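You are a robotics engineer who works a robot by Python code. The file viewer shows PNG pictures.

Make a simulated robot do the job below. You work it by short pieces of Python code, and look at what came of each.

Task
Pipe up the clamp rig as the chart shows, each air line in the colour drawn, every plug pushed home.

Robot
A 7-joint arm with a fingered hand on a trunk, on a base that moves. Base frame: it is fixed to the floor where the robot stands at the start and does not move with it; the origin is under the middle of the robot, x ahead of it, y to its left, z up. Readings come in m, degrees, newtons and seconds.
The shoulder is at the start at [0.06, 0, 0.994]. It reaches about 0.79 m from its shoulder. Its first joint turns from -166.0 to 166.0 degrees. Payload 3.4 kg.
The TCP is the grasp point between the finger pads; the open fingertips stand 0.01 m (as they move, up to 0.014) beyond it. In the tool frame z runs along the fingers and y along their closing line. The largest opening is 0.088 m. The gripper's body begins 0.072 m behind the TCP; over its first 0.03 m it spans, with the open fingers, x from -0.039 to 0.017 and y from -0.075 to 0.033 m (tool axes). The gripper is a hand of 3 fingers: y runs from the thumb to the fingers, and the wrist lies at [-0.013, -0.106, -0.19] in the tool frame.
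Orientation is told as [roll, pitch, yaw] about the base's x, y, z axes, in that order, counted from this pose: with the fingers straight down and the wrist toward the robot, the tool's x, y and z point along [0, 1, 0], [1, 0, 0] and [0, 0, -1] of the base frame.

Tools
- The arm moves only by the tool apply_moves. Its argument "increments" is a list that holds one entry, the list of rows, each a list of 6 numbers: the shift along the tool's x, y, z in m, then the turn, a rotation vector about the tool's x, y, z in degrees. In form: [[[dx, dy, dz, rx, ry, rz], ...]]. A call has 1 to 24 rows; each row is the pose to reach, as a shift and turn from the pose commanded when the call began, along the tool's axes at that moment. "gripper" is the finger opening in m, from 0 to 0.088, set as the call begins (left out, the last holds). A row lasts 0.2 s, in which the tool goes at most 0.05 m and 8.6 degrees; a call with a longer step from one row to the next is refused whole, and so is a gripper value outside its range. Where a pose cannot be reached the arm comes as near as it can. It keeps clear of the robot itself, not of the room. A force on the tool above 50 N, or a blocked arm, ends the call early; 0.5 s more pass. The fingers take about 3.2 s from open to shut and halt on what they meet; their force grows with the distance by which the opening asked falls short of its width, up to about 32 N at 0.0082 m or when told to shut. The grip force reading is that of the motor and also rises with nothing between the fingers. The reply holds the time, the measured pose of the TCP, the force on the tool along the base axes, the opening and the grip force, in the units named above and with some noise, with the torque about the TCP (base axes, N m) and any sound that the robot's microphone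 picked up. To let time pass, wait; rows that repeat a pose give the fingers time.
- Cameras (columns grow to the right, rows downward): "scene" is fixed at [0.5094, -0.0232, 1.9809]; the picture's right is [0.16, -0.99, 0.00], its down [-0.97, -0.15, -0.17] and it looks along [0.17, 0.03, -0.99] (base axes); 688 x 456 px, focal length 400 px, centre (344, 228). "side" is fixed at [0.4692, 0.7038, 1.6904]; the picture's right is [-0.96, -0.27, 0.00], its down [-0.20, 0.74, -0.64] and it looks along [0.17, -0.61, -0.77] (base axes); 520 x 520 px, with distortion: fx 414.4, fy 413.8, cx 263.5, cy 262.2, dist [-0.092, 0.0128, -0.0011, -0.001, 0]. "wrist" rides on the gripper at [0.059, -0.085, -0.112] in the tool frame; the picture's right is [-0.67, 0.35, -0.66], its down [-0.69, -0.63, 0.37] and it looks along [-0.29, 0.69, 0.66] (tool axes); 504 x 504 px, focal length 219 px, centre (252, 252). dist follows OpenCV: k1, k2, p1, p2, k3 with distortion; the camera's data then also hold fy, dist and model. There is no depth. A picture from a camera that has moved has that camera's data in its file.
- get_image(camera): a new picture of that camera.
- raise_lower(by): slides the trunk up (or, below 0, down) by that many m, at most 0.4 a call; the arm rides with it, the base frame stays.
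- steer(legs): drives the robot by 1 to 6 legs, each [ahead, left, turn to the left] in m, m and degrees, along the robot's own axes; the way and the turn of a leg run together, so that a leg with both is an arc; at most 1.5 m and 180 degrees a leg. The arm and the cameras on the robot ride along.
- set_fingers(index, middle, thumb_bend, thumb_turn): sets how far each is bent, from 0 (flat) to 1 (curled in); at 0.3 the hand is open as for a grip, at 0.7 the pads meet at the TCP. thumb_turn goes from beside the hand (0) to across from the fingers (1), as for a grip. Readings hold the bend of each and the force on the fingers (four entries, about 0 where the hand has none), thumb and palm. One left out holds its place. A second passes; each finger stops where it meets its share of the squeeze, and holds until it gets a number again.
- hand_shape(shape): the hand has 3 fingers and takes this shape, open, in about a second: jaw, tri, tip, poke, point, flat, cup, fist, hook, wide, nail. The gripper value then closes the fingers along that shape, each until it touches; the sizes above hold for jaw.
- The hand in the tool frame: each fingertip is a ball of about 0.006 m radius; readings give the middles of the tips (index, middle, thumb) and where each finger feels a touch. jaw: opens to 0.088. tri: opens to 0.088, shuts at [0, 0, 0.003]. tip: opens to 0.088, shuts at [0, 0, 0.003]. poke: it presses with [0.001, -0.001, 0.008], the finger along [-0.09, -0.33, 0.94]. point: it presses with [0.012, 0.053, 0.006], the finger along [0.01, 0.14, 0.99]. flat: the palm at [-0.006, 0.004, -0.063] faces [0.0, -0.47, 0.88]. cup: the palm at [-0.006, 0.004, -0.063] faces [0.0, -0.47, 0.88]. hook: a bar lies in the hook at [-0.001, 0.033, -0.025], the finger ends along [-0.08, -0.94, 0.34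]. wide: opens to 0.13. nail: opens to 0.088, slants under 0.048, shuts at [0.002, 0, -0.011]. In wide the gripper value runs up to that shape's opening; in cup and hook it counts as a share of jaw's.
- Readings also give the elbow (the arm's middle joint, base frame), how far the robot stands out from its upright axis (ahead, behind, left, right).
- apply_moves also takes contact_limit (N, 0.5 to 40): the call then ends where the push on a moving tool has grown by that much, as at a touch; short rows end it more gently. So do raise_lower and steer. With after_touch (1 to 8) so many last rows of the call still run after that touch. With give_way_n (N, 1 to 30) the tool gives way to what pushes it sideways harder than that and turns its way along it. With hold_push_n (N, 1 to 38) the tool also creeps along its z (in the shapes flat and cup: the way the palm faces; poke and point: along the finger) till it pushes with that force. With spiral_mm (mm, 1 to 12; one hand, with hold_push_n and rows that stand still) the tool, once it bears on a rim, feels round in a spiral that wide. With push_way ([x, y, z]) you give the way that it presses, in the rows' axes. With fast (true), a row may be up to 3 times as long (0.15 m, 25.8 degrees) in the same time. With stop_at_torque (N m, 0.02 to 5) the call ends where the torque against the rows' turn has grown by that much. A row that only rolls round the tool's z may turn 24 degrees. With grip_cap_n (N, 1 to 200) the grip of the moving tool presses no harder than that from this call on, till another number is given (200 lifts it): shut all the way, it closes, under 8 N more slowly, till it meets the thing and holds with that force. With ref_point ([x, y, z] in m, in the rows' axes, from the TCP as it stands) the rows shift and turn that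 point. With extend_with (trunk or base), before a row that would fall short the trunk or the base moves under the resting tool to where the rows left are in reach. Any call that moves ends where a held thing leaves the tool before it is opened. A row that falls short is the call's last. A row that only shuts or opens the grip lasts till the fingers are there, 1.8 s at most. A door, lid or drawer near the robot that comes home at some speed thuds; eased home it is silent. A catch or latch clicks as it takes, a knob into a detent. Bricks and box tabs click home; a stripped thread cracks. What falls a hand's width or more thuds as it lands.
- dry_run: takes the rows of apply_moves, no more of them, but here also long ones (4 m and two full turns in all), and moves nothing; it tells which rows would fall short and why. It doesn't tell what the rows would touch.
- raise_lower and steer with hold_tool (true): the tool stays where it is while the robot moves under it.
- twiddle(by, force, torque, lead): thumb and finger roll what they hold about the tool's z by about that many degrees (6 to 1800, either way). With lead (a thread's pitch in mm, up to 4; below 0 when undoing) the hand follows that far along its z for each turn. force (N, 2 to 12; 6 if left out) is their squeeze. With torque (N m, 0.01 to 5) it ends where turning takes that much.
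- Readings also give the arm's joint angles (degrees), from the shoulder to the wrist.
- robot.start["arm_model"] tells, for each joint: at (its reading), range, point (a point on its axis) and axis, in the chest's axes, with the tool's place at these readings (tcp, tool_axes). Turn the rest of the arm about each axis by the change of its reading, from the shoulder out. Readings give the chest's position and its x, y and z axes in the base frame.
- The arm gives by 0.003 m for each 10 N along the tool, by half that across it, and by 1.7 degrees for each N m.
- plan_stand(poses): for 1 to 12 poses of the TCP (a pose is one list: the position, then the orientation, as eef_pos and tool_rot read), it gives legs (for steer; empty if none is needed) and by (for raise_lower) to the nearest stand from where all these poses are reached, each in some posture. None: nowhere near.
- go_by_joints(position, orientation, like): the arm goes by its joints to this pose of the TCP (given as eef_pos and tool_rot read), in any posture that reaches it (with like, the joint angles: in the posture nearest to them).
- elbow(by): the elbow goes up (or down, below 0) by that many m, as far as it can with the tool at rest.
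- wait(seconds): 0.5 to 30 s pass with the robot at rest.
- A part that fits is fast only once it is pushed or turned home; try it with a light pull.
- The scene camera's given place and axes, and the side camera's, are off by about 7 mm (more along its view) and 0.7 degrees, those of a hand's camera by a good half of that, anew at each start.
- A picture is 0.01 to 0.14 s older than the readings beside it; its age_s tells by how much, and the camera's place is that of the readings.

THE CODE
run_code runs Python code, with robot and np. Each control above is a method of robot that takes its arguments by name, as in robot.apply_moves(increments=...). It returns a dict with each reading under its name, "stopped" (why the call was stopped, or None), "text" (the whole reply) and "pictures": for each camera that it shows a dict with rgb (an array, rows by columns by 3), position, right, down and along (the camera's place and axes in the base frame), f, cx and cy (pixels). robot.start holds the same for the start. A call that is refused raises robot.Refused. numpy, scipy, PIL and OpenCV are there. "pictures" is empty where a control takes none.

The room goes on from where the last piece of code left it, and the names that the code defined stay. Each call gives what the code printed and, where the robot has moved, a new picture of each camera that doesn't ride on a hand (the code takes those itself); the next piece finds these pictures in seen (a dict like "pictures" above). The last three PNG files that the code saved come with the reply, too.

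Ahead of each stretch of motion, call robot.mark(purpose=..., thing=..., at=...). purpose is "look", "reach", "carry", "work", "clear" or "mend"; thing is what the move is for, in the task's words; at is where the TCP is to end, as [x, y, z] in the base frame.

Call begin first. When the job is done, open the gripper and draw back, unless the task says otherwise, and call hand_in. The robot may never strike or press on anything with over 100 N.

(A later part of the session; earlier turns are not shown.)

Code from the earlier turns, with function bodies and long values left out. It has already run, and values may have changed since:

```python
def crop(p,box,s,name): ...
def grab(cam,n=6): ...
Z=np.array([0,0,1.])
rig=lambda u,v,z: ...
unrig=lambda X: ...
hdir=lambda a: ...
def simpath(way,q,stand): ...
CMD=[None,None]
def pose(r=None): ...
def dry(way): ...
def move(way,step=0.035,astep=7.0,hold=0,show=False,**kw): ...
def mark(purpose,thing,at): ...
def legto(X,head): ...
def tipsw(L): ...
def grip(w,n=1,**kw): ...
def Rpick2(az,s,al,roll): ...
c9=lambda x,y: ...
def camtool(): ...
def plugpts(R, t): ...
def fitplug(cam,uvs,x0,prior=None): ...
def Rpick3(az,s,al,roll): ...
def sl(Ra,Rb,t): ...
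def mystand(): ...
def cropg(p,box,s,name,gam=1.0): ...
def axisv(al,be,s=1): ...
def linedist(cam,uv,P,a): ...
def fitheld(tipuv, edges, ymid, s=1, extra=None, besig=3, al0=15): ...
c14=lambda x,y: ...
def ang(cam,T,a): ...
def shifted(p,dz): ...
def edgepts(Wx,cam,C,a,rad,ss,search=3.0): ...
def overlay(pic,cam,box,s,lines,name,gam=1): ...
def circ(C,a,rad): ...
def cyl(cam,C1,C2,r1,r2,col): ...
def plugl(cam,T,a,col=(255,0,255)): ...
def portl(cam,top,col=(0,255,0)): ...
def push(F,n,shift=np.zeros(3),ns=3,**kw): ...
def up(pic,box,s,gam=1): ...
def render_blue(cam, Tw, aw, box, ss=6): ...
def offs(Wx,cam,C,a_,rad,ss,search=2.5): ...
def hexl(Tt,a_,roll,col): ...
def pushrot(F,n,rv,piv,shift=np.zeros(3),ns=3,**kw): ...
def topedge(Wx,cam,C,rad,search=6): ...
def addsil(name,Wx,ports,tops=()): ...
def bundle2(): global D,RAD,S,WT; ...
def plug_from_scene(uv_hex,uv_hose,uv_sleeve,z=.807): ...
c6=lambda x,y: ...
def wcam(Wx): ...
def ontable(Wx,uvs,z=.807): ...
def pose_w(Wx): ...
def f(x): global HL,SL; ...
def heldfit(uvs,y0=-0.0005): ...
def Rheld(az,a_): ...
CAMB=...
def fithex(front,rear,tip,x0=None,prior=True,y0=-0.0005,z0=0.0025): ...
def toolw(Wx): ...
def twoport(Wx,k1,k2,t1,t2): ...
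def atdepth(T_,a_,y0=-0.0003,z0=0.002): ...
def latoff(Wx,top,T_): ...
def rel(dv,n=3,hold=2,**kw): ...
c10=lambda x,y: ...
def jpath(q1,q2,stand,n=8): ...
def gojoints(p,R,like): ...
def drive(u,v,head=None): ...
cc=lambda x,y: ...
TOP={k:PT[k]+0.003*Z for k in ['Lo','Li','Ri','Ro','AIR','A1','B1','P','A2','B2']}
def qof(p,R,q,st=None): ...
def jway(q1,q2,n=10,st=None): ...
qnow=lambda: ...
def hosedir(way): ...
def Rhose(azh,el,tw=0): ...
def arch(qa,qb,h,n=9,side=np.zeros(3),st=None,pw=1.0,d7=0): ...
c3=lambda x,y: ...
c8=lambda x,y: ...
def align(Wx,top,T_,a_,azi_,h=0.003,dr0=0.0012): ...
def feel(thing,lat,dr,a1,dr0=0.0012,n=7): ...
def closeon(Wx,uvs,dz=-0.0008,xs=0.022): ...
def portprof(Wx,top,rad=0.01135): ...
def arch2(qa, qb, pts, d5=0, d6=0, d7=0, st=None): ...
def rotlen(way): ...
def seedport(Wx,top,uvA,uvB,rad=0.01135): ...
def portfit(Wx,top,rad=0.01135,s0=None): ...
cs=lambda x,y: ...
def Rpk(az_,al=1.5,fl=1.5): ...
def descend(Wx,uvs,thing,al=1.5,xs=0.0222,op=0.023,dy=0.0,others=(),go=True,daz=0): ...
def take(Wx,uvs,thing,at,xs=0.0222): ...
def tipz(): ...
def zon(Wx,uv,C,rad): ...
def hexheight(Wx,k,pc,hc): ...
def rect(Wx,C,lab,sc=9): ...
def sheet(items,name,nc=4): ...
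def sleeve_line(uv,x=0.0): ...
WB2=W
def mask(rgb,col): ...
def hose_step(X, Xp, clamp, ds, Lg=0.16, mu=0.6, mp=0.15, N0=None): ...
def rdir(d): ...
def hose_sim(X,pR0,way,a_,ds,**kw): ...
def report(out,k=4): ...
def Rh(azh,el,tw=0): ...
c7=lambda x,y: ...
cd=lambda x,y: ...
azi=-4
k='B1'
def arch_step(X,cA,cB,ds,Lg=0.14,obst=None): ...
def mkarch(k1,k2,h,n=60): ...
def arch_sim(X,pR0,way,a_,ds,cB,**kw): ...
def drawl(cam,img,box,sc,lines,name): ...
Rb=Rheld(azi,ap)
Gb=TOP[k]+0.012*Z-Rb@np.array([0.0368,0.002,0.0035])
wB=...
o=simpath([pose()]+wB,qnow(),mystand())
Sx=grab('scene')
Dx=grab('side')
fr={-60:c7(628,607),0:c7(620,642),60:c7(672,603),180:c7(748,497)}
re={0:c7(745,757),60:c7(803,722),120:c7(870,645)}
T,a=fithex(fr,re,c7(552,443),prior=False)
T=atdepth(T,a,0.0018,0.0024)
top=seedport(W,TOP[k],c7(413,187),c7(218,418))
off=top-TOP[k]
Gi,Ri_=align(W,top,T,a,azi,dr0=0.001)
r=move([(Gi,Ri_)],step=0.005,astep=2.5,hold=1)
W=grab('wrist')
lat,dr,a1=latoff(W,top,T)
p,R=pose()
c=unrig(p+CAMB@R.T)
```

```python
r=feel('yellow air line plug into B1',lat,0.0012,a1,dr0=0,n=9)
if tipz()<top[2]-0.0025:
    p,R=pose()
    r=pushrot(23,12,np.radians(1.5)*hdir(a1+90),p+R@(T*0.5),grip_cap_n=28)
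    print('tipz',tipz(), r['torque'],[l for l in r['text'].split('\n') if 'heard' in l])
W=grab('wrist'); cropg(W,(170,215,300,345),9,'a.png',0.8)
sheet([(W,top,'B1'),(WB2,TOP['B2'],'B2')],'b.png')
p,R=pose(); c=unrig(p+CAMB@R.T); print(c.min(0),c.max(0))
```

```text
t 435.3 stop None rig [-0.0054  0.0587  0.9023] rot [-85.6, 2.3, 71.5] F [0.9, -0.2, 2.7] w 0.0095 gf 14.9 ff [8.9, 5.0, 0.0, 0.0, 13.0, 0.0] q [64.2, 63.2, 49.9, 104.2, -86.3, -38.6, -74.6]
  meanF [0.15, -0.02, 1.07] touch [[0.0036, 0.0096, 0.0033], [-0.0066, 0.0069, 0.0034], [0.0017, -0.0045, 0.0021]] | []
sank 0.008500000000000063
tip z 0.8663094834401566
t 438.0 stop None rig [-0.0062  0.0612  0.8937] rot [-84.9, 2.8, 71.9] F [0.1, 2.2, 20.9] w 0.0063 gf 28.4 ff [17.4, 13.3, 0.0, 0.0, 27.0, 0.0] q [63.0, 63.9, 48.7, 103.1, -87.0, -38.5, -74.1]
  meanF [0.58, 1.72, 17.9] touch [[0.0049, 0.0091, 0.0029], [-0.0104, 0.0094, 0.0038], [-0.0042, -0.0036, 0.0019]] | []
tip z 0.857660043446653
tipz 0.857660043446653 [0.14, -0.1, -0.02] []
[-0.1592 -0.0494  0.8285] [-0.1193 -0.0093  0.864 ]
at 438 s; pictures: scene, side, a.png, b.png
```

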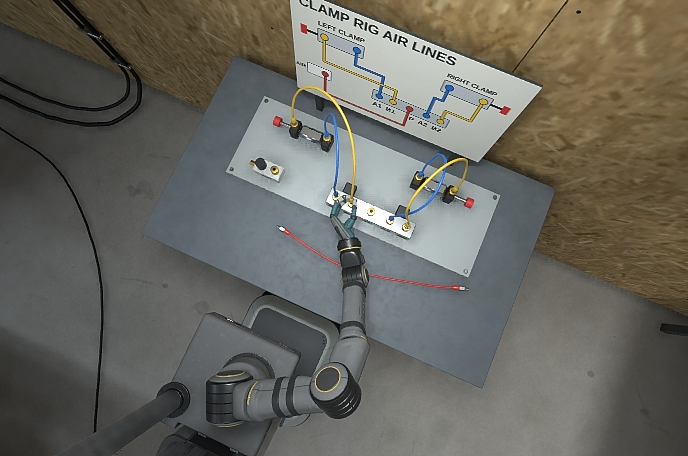

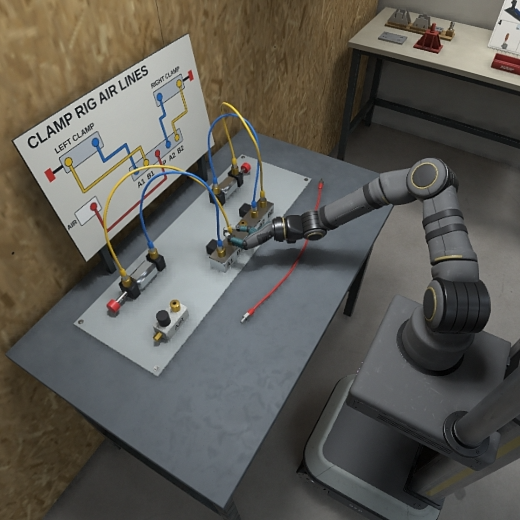

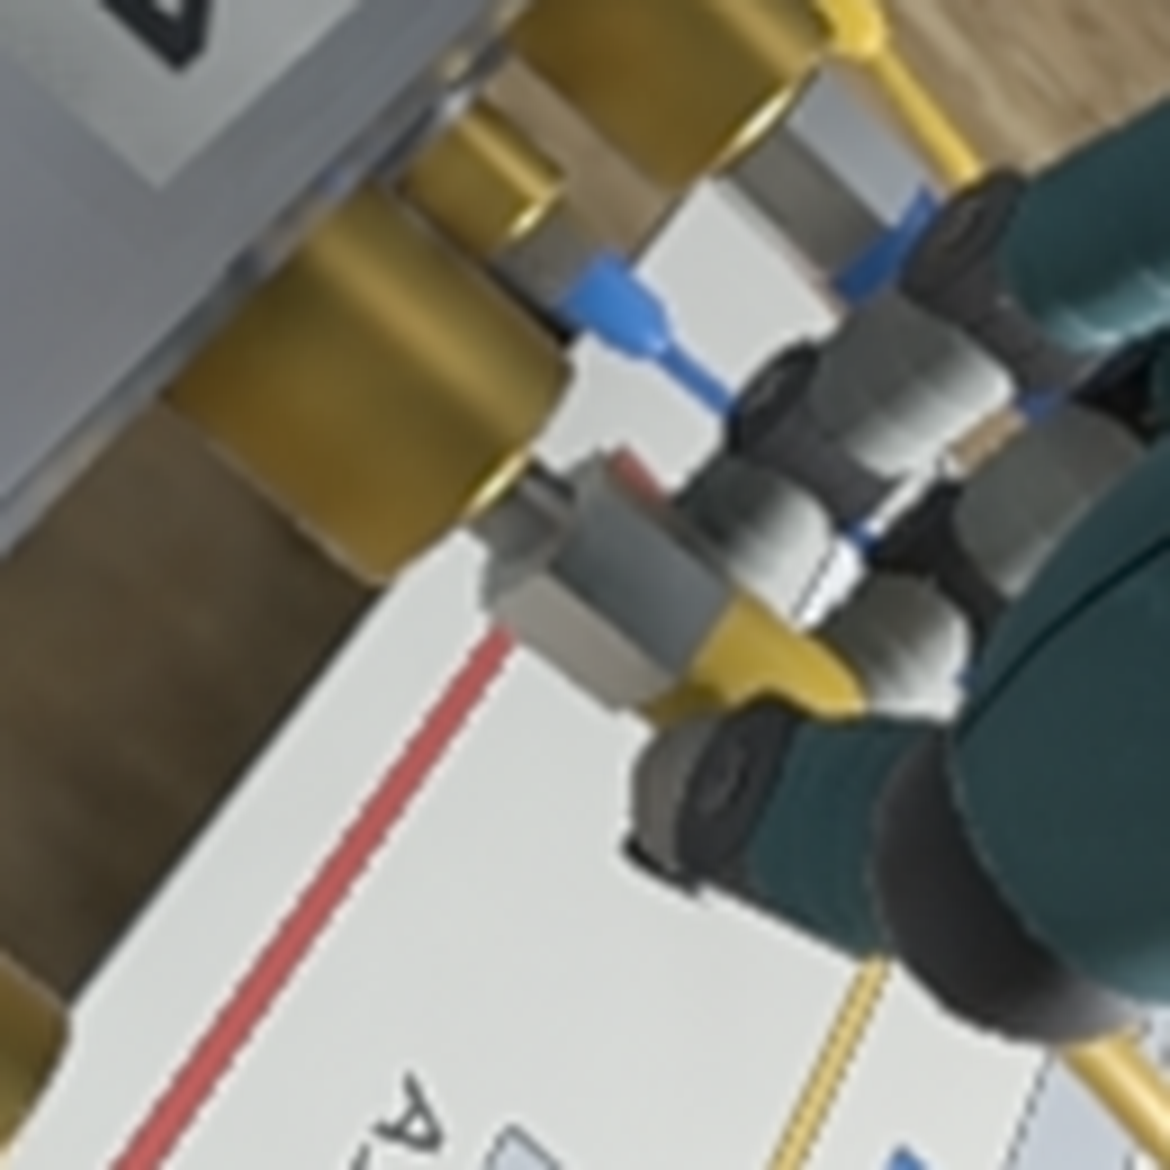

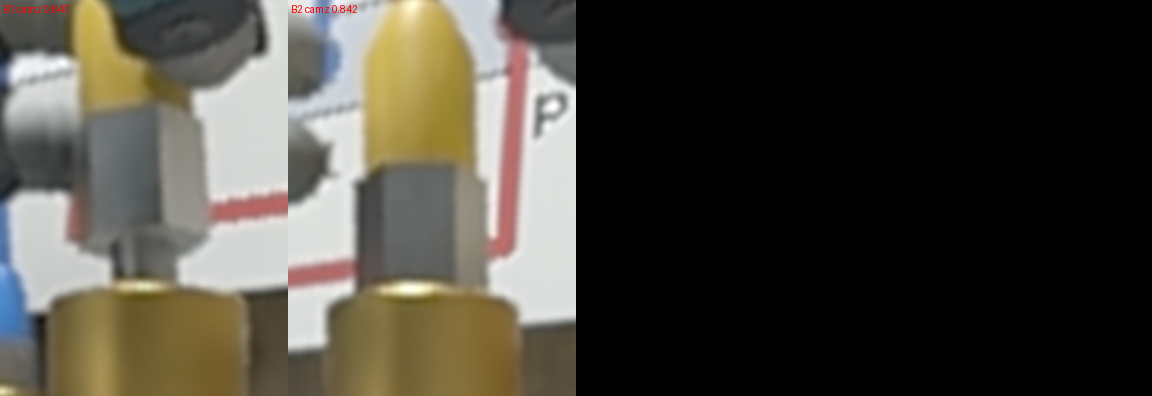

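```python
p,R=pose()
r=pushrot(26,8,np.radians(3.0)*hdir(0),p+R@(T*0.6),grip_cap_n=30)
print(r['torque'],[l for l in r['text'].split('\n') if 'heard' in l])
W=grab('wrist'); cropg(W,(170,215,300,345),9,'a.png',0.8)
sheet([(W,top,'B1'),(WB2,TOP['B2'],'B2')],'b.png')
p,R=pose(); c=unrig(p+CAMB@R.T); print(c.min(0),c.max(0))
```

```text
t 439.9 stop None rig [-0.0057  0.0611  0.8829] rot [-84.8, -0.4, 71.9] F [0.7, 1.7, 21.0] w 0.0054 gf 29.5 ff [18.3, 11.2, 0.0, 0.0, 29.8, 0.1] q [62.6, 66.7, 47.7, 101.7, -87.8, -40.7, -72.9]
  meanF [-0.2, 2.75, 18.42] touch [[0.0054, 0.0083, 0.0032], [-0.0115, 0.0087, 0.0047], [-0.0116, -0.0044, 0.0009]] | []
[0.19, -0.17, 0.0] []
[-0.1586 -0.0465  0.8122] [-0.1187 -0.0068  0.8484]
at 440 s; pictures: scene, side, a.png, b.png
```

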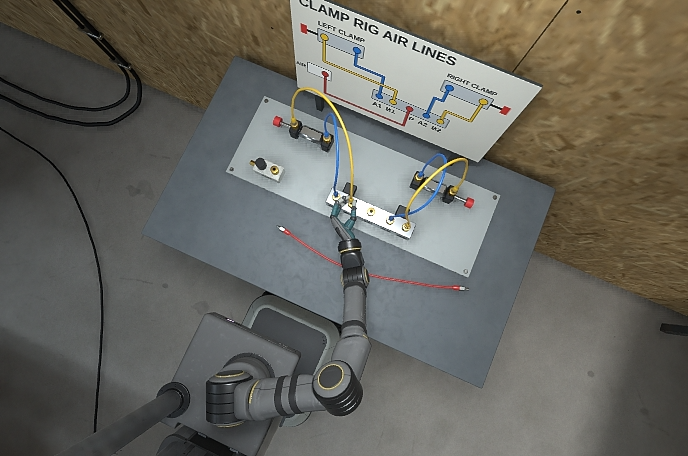

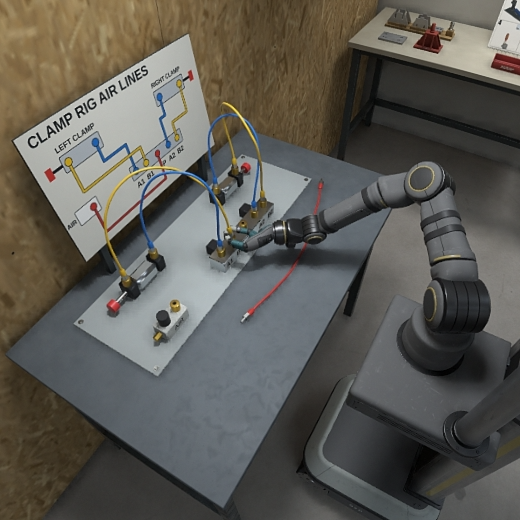

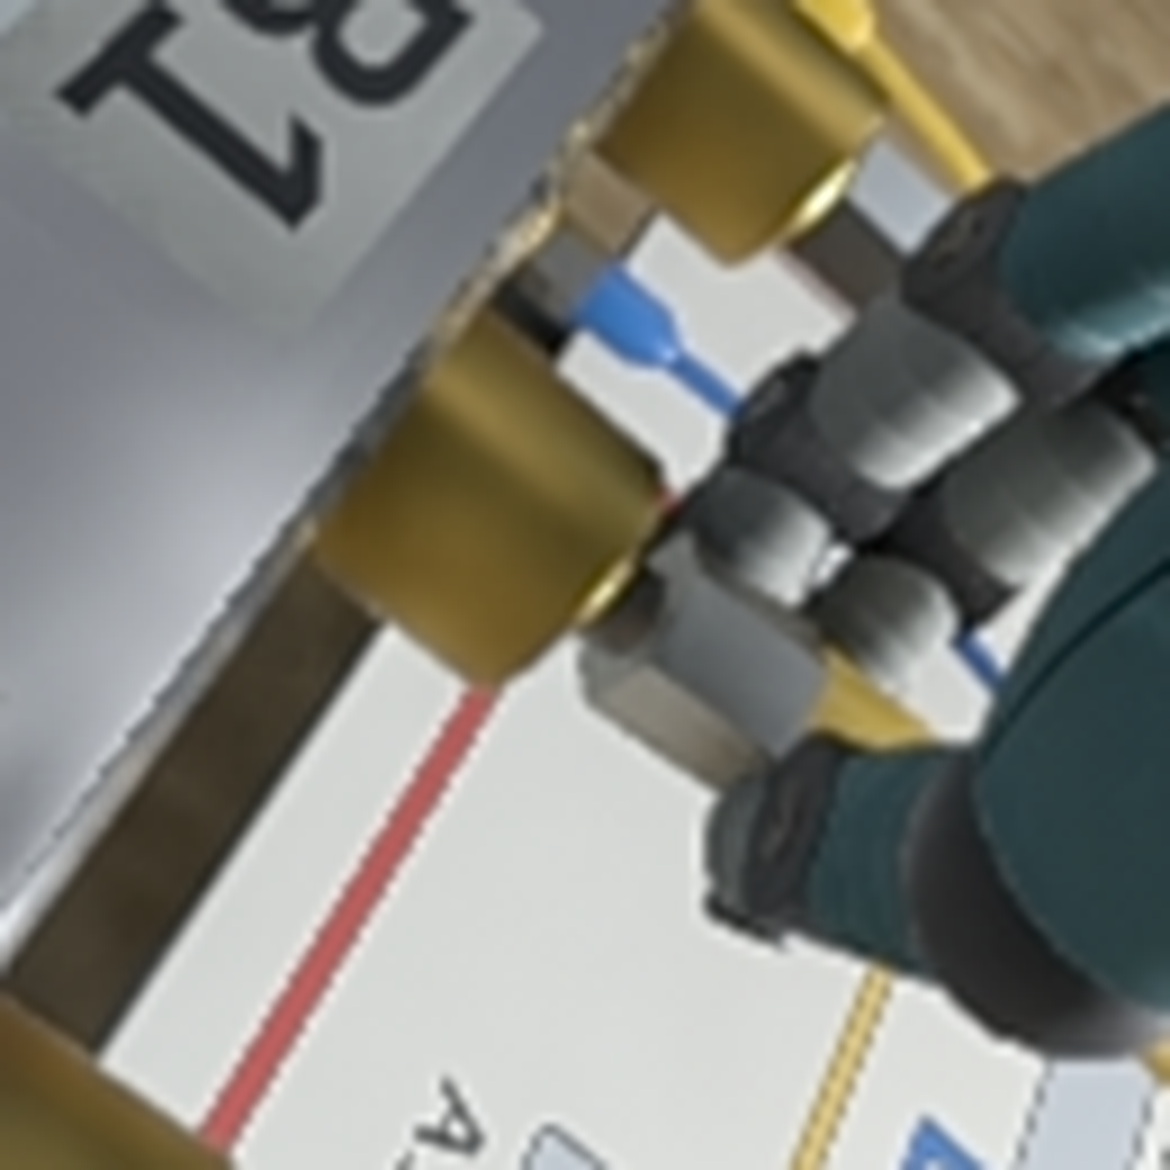

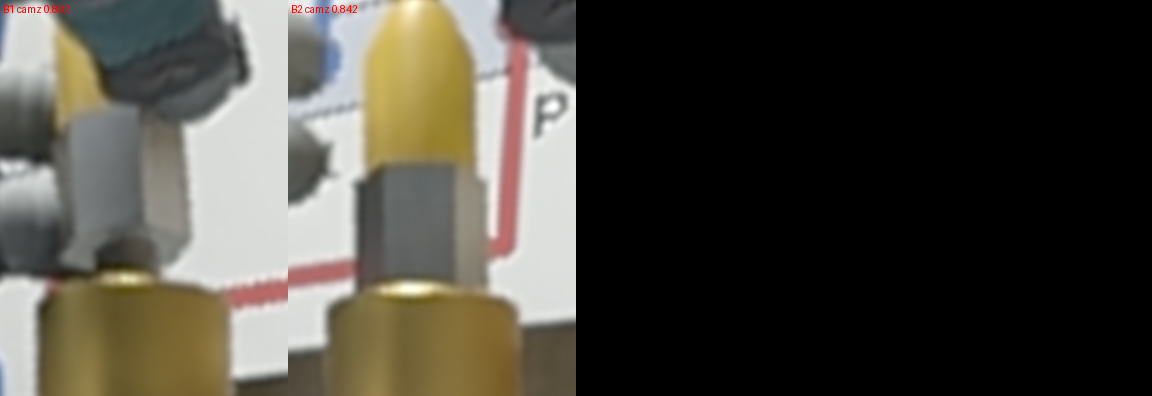

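```python
def regrip_high(thing,axis_xy,ztcp,azi_,Rn=None,unload=0.008):
    p,R=pose()
    tgt=np.r_[axis_xy[:2],ztcp]-0.0015*hdir(azi_+90)-0.002*hdir(azi_)
    mark('mend' if unload>0.004 else 'work',thing,tgt)
    rel(unload*Z,n=2,hold=1,gripper=0.021,grip_cap_n=10)
    p,R=pose(); print('cmd-meas',CMD[0]-p)
    CMD[0]=p
    move([(tgt,CMD[1] if Rn is None else Rn)],step=0.01,astep=2.5,hold=1)
    return tgt
axB=rig(-0.0053,0.0637,0.87)
tgt=regrip_high('yellow air line plug in B1, new grip higher on the sleeve',axB,0.9033,azi,Rn=Rheld(azi,axisv(5.5,-2.5)))
W=grab('wrist'); cropg(W,(170,215,300,345),9,'a.png',0.8)
sheet([(W,top,'B1'),(WB2,TOP['B2'],'B2')],'b.png')
p,R=pose(); print('tgt-p',rdir(tgt-p))
tp=np.mean([twoport(W,k,k2,top,TOP[k2]+off) for k2 in ('A1','P')],axis=0)
print('port axis in tool',R.T@(tp+0.0008*hdir(a1)+(p[2]-tp[2])*Z-p))
```

```text
t 441.6 stop None rig [-0.0062  0.0588  0.8826] rot [-84.0, 0.2, 71.8] F [0.0, 0.2, 0.0] w 0.0208 gf 0.0 ff [0.0, 0.1, 0.0, 0.0, 0.0, 0.1] q [62.7, 65.6, 47.7, 102.2, -87.6, -39.9, -72.4]
  meanF None []
cmd-meas [0. 0. 0.]
t 442.9 stop None rig [-0.0067  0.063   0.9023] rot [-84.4, -2.7, 71.3] F [-0.1, -0.1, 0.7] w 0.0208 gf 0.1 ff [0.0, 0.0, 0.0, 0.0, 0.0, 0.0] q [64.2, 63.9, 49.6, 104.3, -85.8, -40.7, -71.0]
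   off cmd [ 0.0008  0.0005 -0.001 ] [0.2215 0.0301 0.2204]
tgt-p [-0.0007 -0.0007  0.001 ]
B1 by pair [-0.0051  0.0643] by width [-0.0062  0.0637  0.87  ] A1 [-0.0107  0.1085  0.87  ] dia 0.022895805402883305 0.023775421370375152 [1.78 1.31 2.28 4.13]
B1 by pair [-0.0049  0.0644] by width [-0.0062  0.0637  0.87  ] P [-0.0079  0.0041  0.87  ] dia 0.022923693371809054 0.023216451139768248 [1.78 1.31 4.82 4.16]
port axis in tool [-0.0001  0.002   0.0022]
at 443 s; pictures: scene, side, a.png, b.png
```

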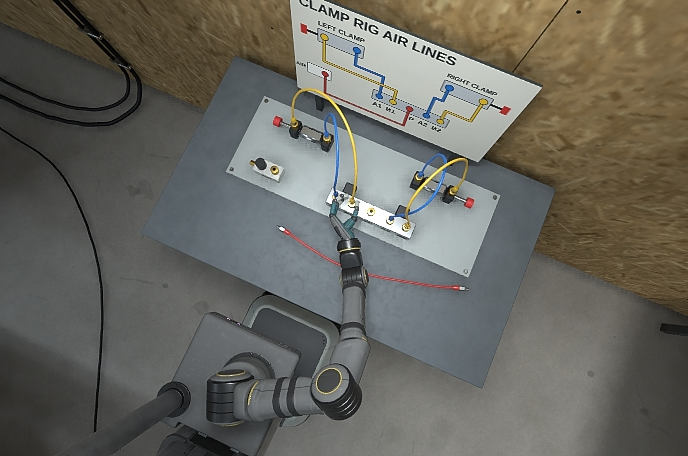

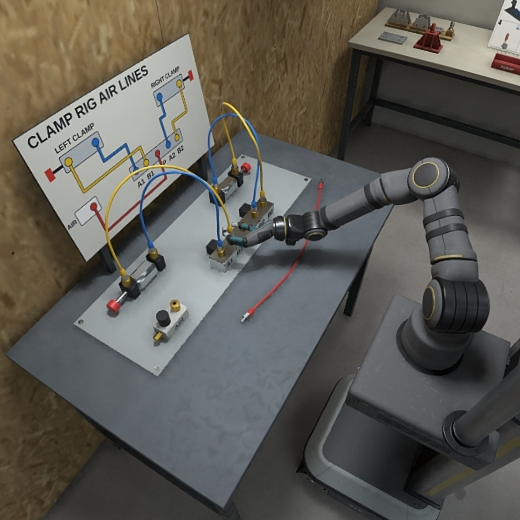

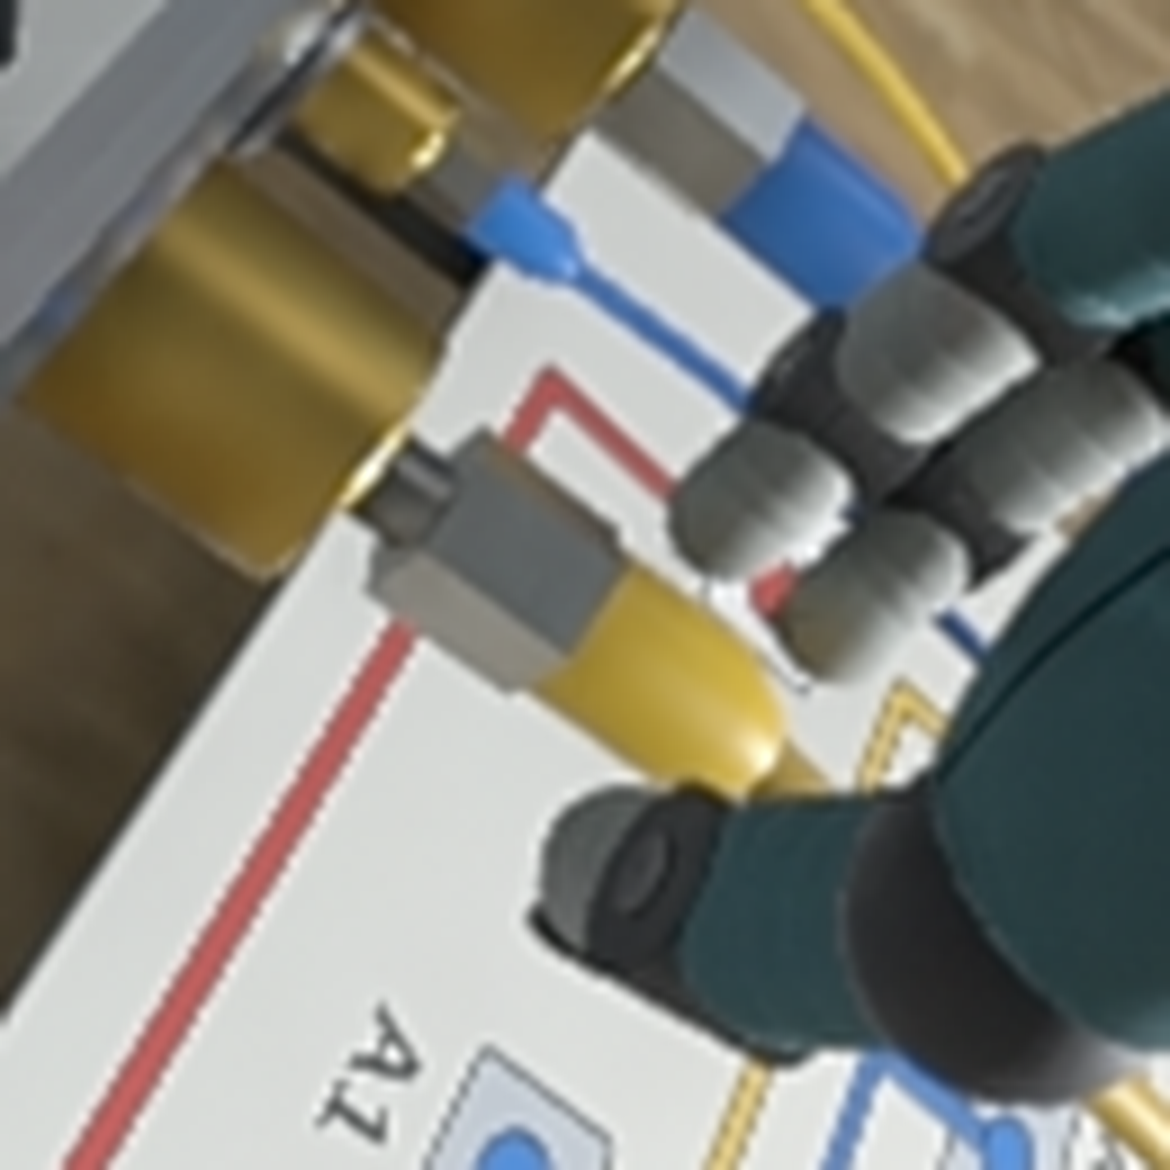

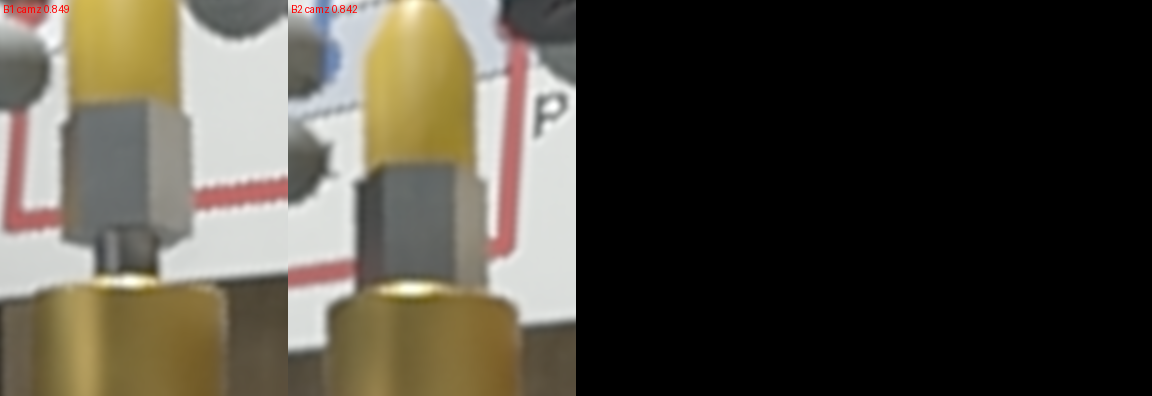

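```python
CMD[0]=pose()[0]
r=rel(0.001*Z,n=1,hold=2,gripper=0.0,grip_cap_n=10); print(r['fingertips'],r.get('touch'))
tc=r.get('touch')
ok=tc is not None and tc[0] is not None and tc[2] is not None and 0.0005<tc[0][2]<0.006 and 0.0005<tc[2][2]<0.006
if ok:
    p,R=pose()
    mark('work','press the yellow air line plug home in B1',p-0.010*Z)
    r=push(26,10,grip_cap_n=29)
    print(r['fingertips'],r['torque'],[l for l in r['text'].split('\n') if 'heard' in l])
W=grab('wrist'); cropg(W,(170,215,300,345),9,'a.png',0.8)
sheet([(W,top,'B1'),(WB2,TOP['B2'],'B2')],'b.png')
```

```text
t 444.1 stop None rig [-0.0074  0.0625  0.9037] rot [-84.4, -2.7, 71.6] F [0.1, -0.2, 1.1] w 0.0066 gf 10.4 ff [6.2, 0.4, 0.0, 0.1, 8.0, 0.0] q [64.2, 63.6, 49.8, 104.4, -85.7, -40.7, -70.8]
  meanF [-0.13, -0.19, 0.26] []
[[0.0058, 0.0079, 0.0043], [-0.0086, 0.0054, 0.0027], [-0.0004, -0.0132, 0.0023]] [[0.005, 0.0056, 0.0034], [-0.0036, 0.0026, 0.0032], [0.0002, -0.0098, 0.0031]]
t 446.2 stop None rig [-0.0086  0.0653  0.8949] rot [-85.5, -3.1, 71.7] F [-0.1, 3.2, 22.9] w 0.0 gf 28.6 ff [18.9, 10.3, 0.0, 0.0, 27.3, 0.1] q [63.3, 66.0, 48.7, 103.2, -86.0, -42.1, -72.5]
  meanF [-0.23, 1.63, 15.44] touch [[0.0049, 0.003, 0.0043], [-0.0094, 0.0036, 0.0044], [-0.0073, -0.008, 0.0016]] | []
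[[0.0046, 0.0079, 0.0031], [-0.0104, 0.0049, 0.0054], [-0.0093, -0.0099, 0.0005]] [0.1, -0.11, 0.01] []
at 446 s; pictures: scene, side, a.png, b.png
```

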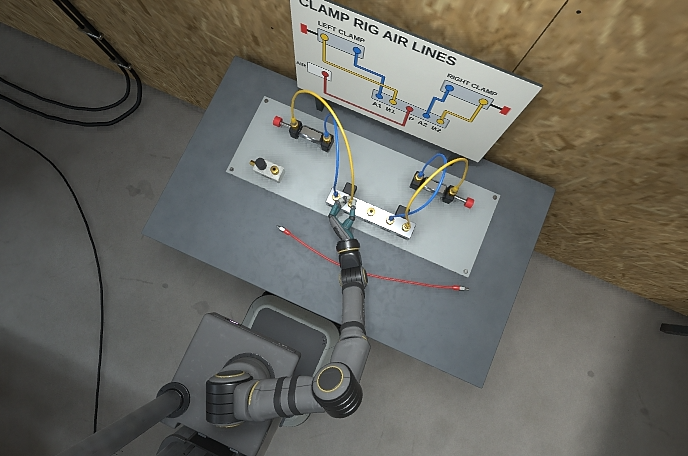

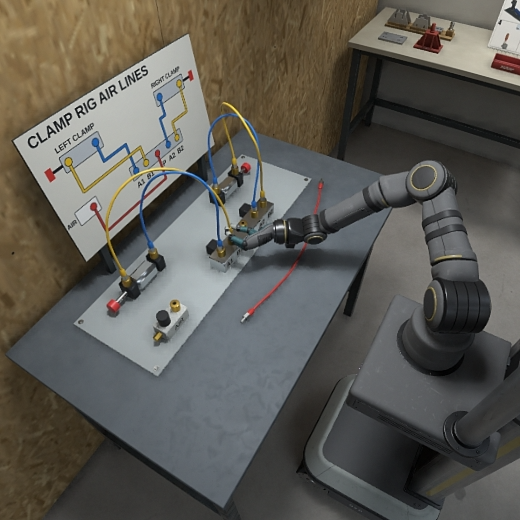

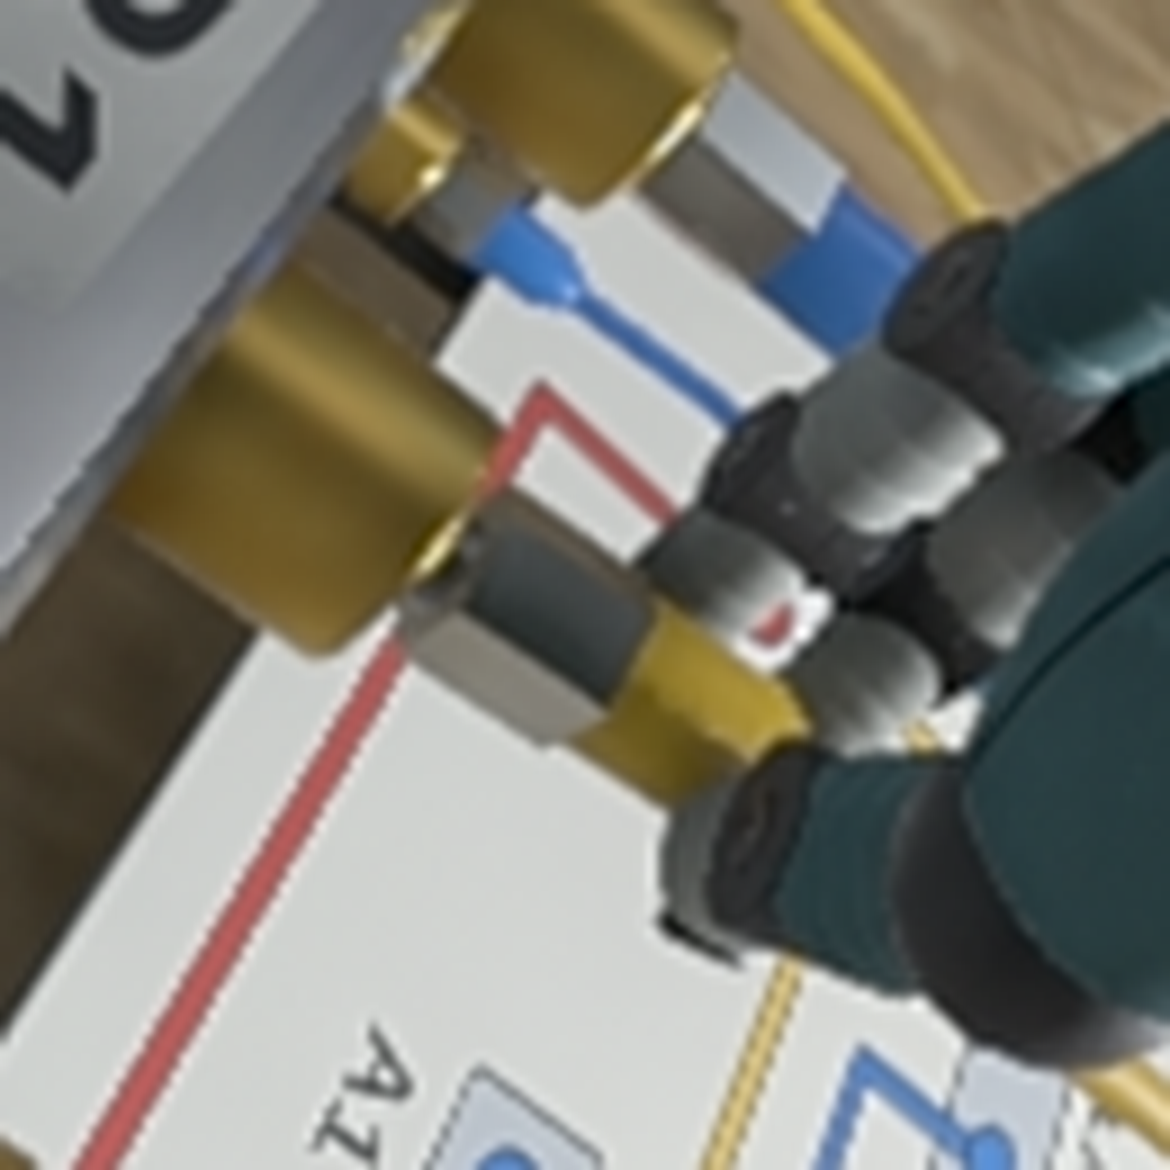

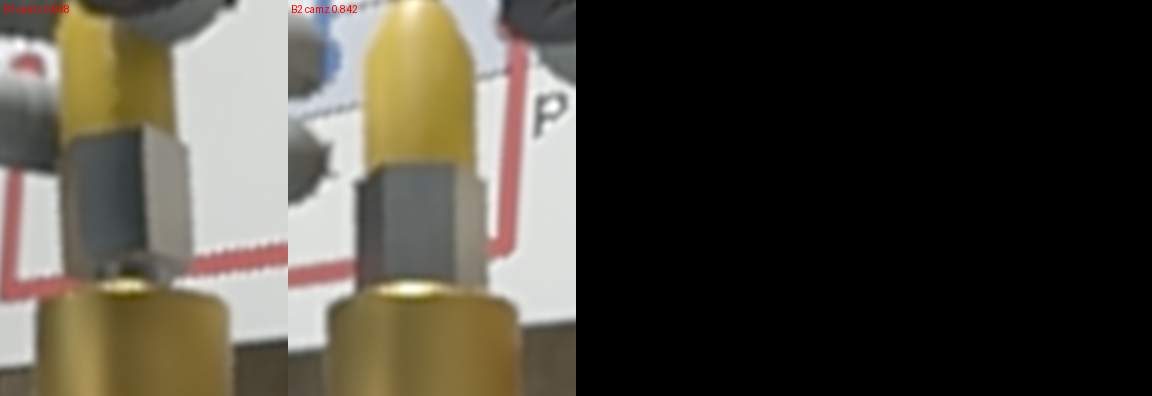

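```python
r=push(29,7,-0.0008*hdir(azi+90),grip_cap_n=32)
print(r['fingertips'],r['torque'],[l for l in r['text'].split('\n') if 'heard' in l])
W=grab('wrist'); cropg(W,(170,215,300,345),9,'a.png',0.8)
sheet([(W,top,'B1'),(WB2,TOP['B2'],'B2')],'b.png')
p,R=pose(); c=unrig(p+CAMB@R.T); print(c.min(0),c.max(0))
```

```text
t 447.8 stop None rig [-0.0069  0.0646  0.8919] rot [-85.6, -3.4, 71.8] F [0.4, 2.5, 27.7] w 0.0 gf 32.1 ff [20.6, 16.0, 0.0, 0.0, 31.3, 0.0] q [63.0, 66.7, 48.4, 102.6, -86.3, -42.6, -72.6]
  meanF [-0.58, 3.74, 25.87] touch [[0.0049, 0.0045, 0.0041], [-0.0094, 0.0035, 0.0048], [-0.0102, -0.0073, 0.0015]] | []
[[0.0046, 0.0058, 0.0037], [-0.0113, 0.0067, 0.0049], [-0.0125, -0.0093, 0.0006]] [0.2, -0.23, 0.05] []
[-0.159  -0.0396  0.8141] [-0.1192 -0.0003  0.8511]
at 448 s; pictures: scene, side, a.png, b.png
```

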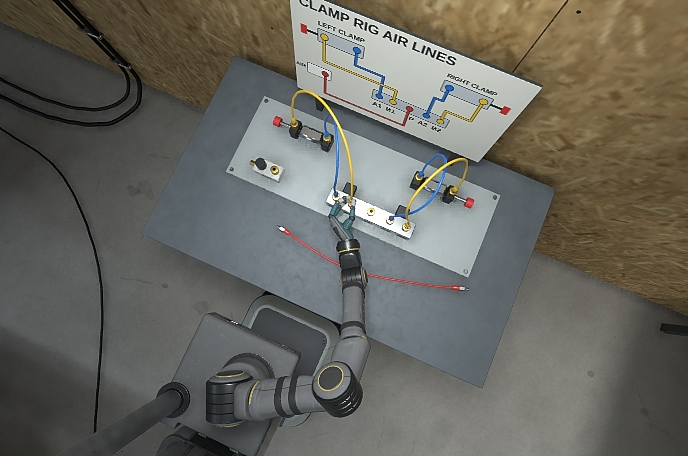

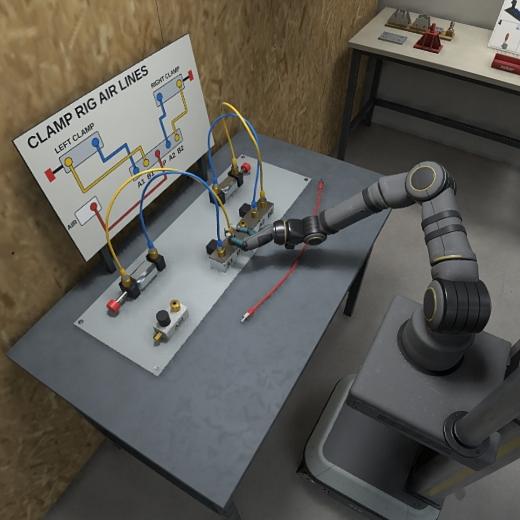

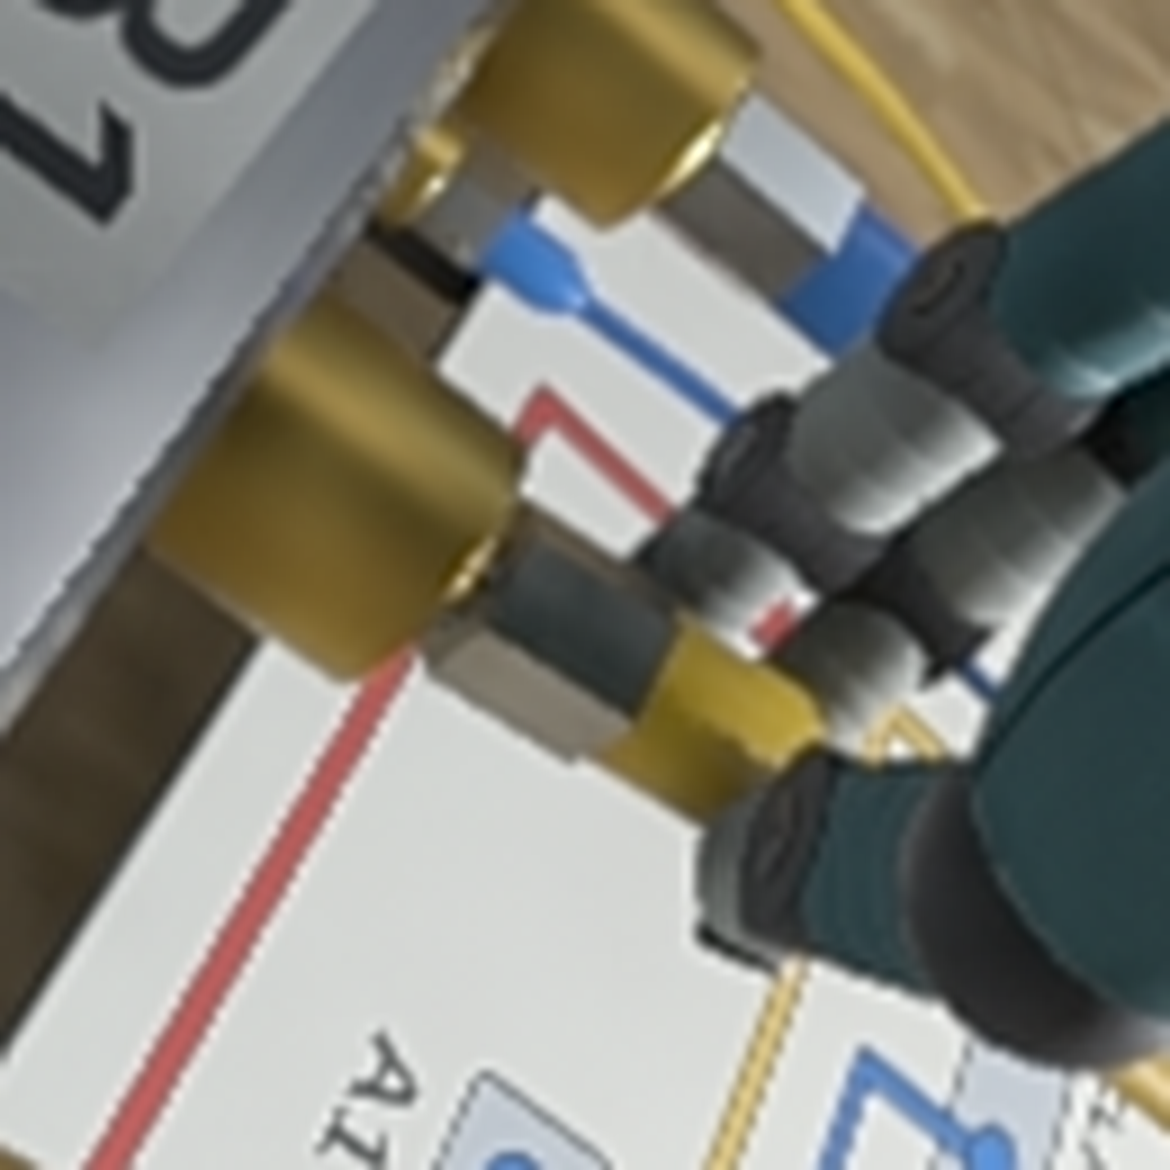

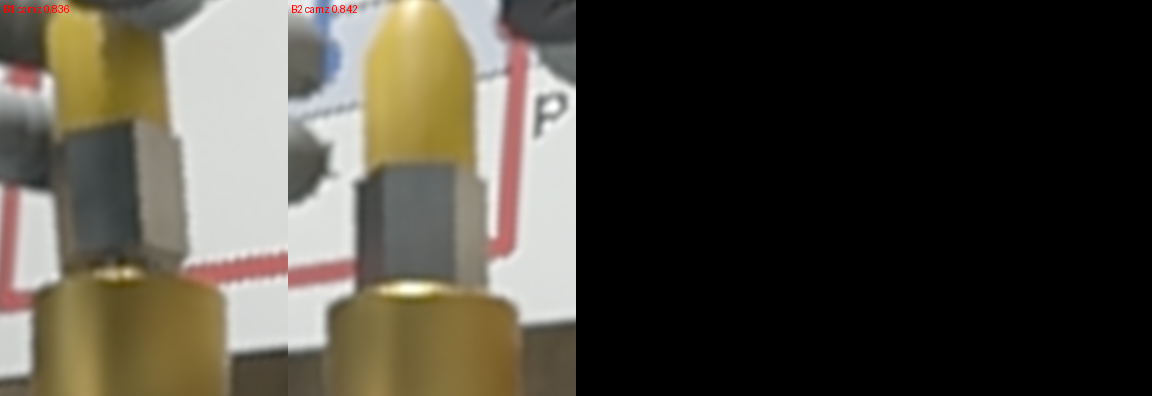

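```python
r=push(27,7,-0.0032*hdir(azi+90)-0.0008*hdir(azi),4,grip_cap_n=28)
print(r['fingertips'],r['torque'],[l for l in r['text'].split('\n') if 'heard' in l])
W=grab('wrist'); cropg(W,(170,215,300,345),9,'a.png',0.8)
sheet([(W,top,'B1'),(WB2,TOP['B2'],'B2')],'b.png')
p,R=pose(); c=unrig(p+CAMB@R.T); print(c.min(0),c.max(0))
```

```text
t 449.6 stop None rig [-0.0084  0.0637  0.888 ] rot [-85.6, -3.6, 72.0] F [2.2, 6.2, 26.6] w 0.0 gf 27.8 ff [19.6, 16.8, 0.1, 0.1, 27.7, 0.0] q [62.9, 67.0, 47.8, 102.3, -86.9, -43.1, -72.1]
  meanF [2.82, 6.88, 23.85] touch [[0.0052, 0.0052, 0.0044], [-0.0092, 0.0049, 0.0054], [-0.0101, -0.0059, 0.0008]] | ['heard: snap']
[[0.0051, 0.0069, 0.0047], [-0.0097, 0.0082, 0.006], [-0.0125, -0.0093, 0.0006]] [0.21, -0.23, 0.05] ['heard: snap']
[-0.1602 -0.0407  0.8099] [-0.1204 -0.0015  0.8468]
at 450 s; pictures: scene, side, a.png, b.png
```

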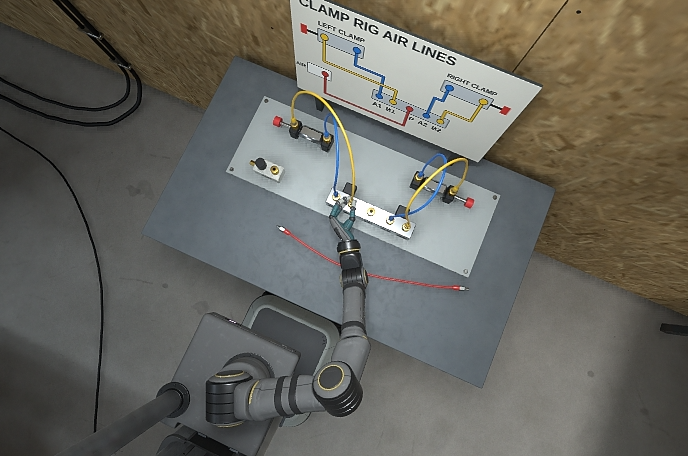

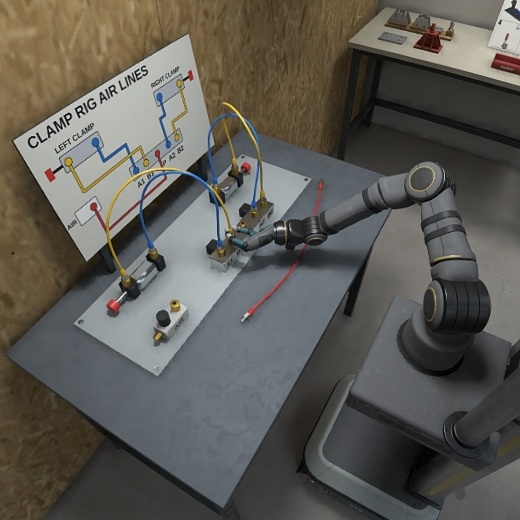

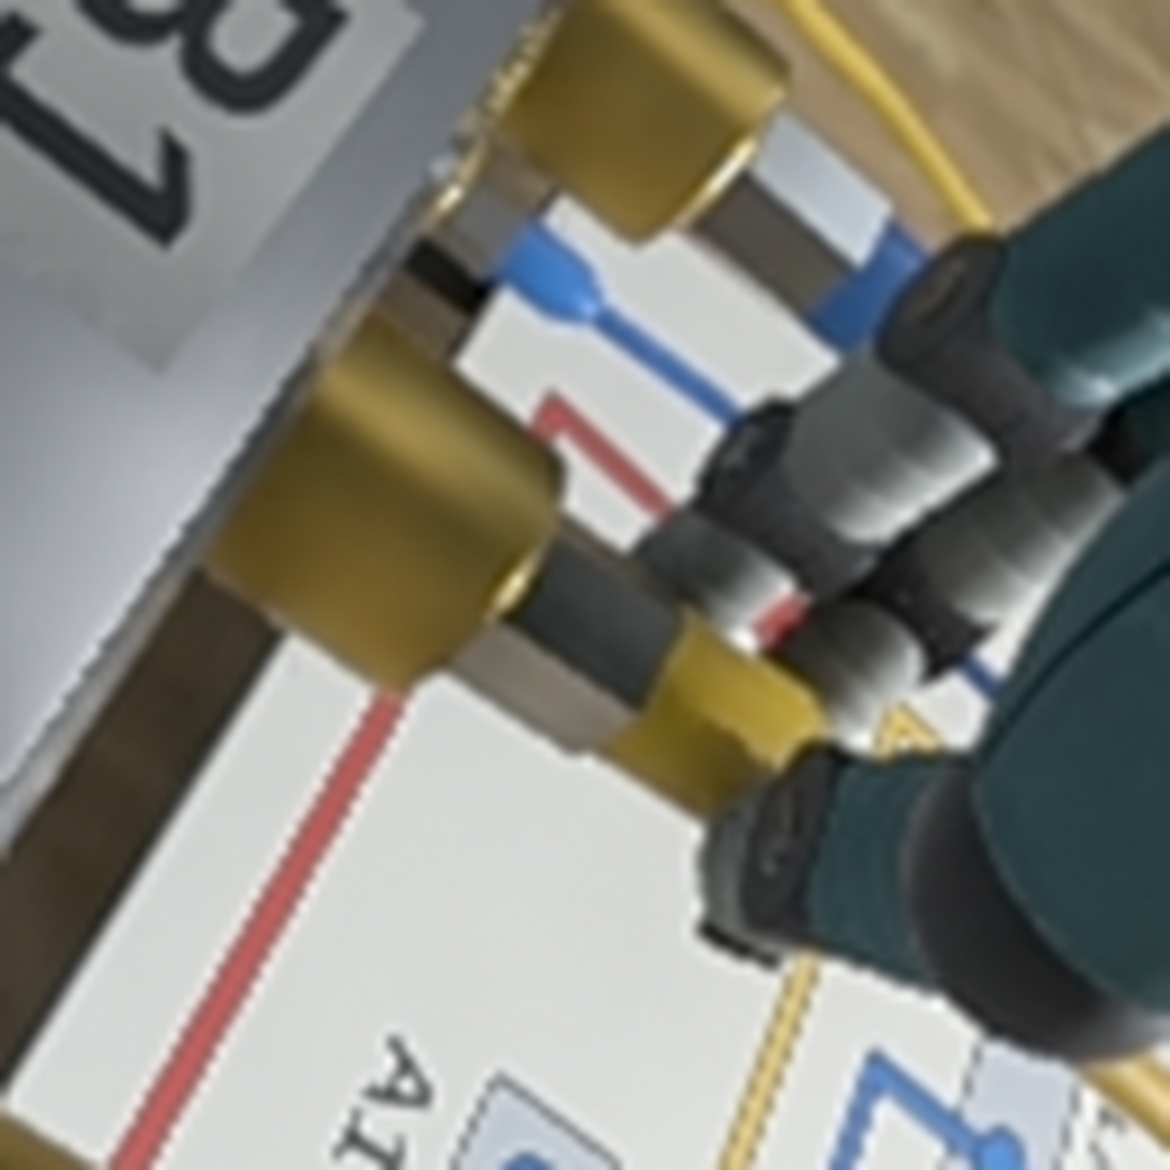

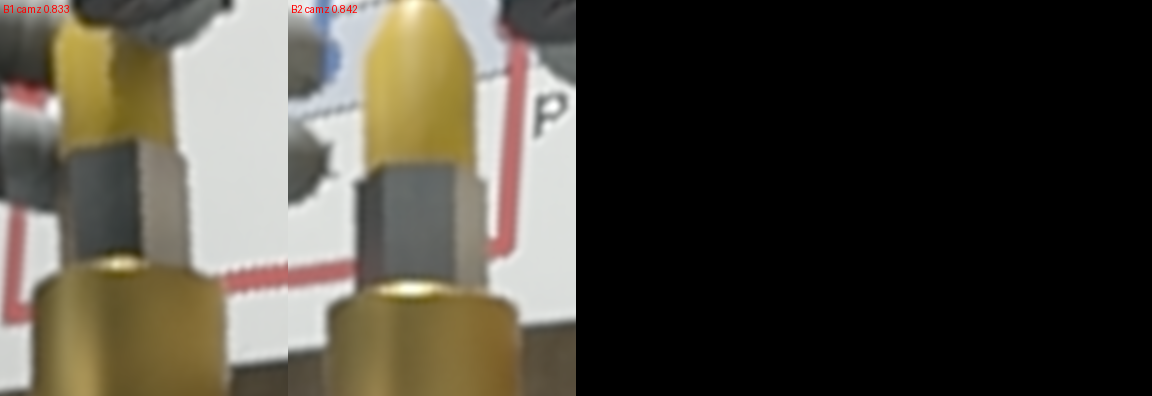

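```python
p,R=pose()
mark('work','light pull on the yellow air line plug in B1',p+0.004*Z)
r=rel(0.012*Z+0.002*hdir(azi+90)+0.001*hdir(azi),n=2,hold=1,gripper=0.019,grip_cap_n=10)
p,R=pose(); print('axis in tool',R.T@(np.r_[axB[:2],p[2]]-p))
CMD[0]=p
d=np.r_[axB[:2],0.8905]-0.002*hdir(azi+90)-0.002*hdir(azi)-p; print(rdir(d))
r=rel(d,n=1,hold=2,gripper=0.0,grip_cap_n=13); print(r['fingertips'],r.get('touch'))
W=grab('wrist'); cropg(W,(170,215,300,345),9,'a.png',0.8); Wb0=W
if r['grip_width']>0.008:
    r=rel((r['contact_force'][2]+6)/1600*Z,n=2,hold=2); print(r['fingertips'],r.get('touch'))
W=grab('wrist')
sheet([(Wb0,top,'B1'),(W,top,'B1 pulled'),(WB2,TOP['B2'],'B2')],'b.png')
```

```text
t 450.8 stop None rig [-0.0071  0.0614  0.8886] rot [-84.3, -2.8, 71.5] F [0.1, 0.9, 1.4] w 0.0198 gf 0.0 ff [0.0, 0.0, 0.0, 0.1, 0.1, 0.0] q [63.2, 65.5, 48.0, 103.1, -86.2, -41.9, -71.6]
  meanF None []
axis in tool [-0.      0.0024  0.0016]
[-0.0003  0.0005  0.0019]
t 452.0 stop None rig [-0.0081  0.0613  0.8912] rot [-84.3, -2.8, 71.4] F [0.2, -1.6, 0.3] w 0.0088 gf 13.1 ff [9.1, 2.5, 0.1, 0.0, 11.6, 0.1] q [63.3, 65.2, 48.1, 103.3, -86.1, -41.8, -71.5]
  meanF [0.11, -0.14, 0.01] []
[[0.0052, 0.0092, 0.0035], [-0.0088, 0.0097, 0.004], [0.0001, -0.0104, 0.0016]] [[0.0053, 0.0073, 0.0027], [-0.0084, 0.0063, 0.0015], [0.0003, -0.0073, 0.0027]]
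t 453.0 stop None rig [-0.0074  0.061   0.8923] rot [-84.2, -2.7, 71.4] F [-0.7, -0.5, -7.1] w 0.009 gf 13.1 ff [9.4, 1.8, 0.0, 0.0, 12.0, 0.0] q [63.3, 64.7, 48.3, 103.6, -85.8, -41.6, -71.3]
  meanF [-0.82, -0.83, -5.93] []
[[0.004, 0.0098, 0.0044], [-0.0096, 0.0088, 0.0014], [0.0008, -0.0115, 0.0022]] [[0.0032, 0.0067, 0.0025], [-0.008, 0.0052, 0.0027], [0.001, -0.0076, 0.0032]]
at 453 s; pictures: scene, side, a.png, b.png
```

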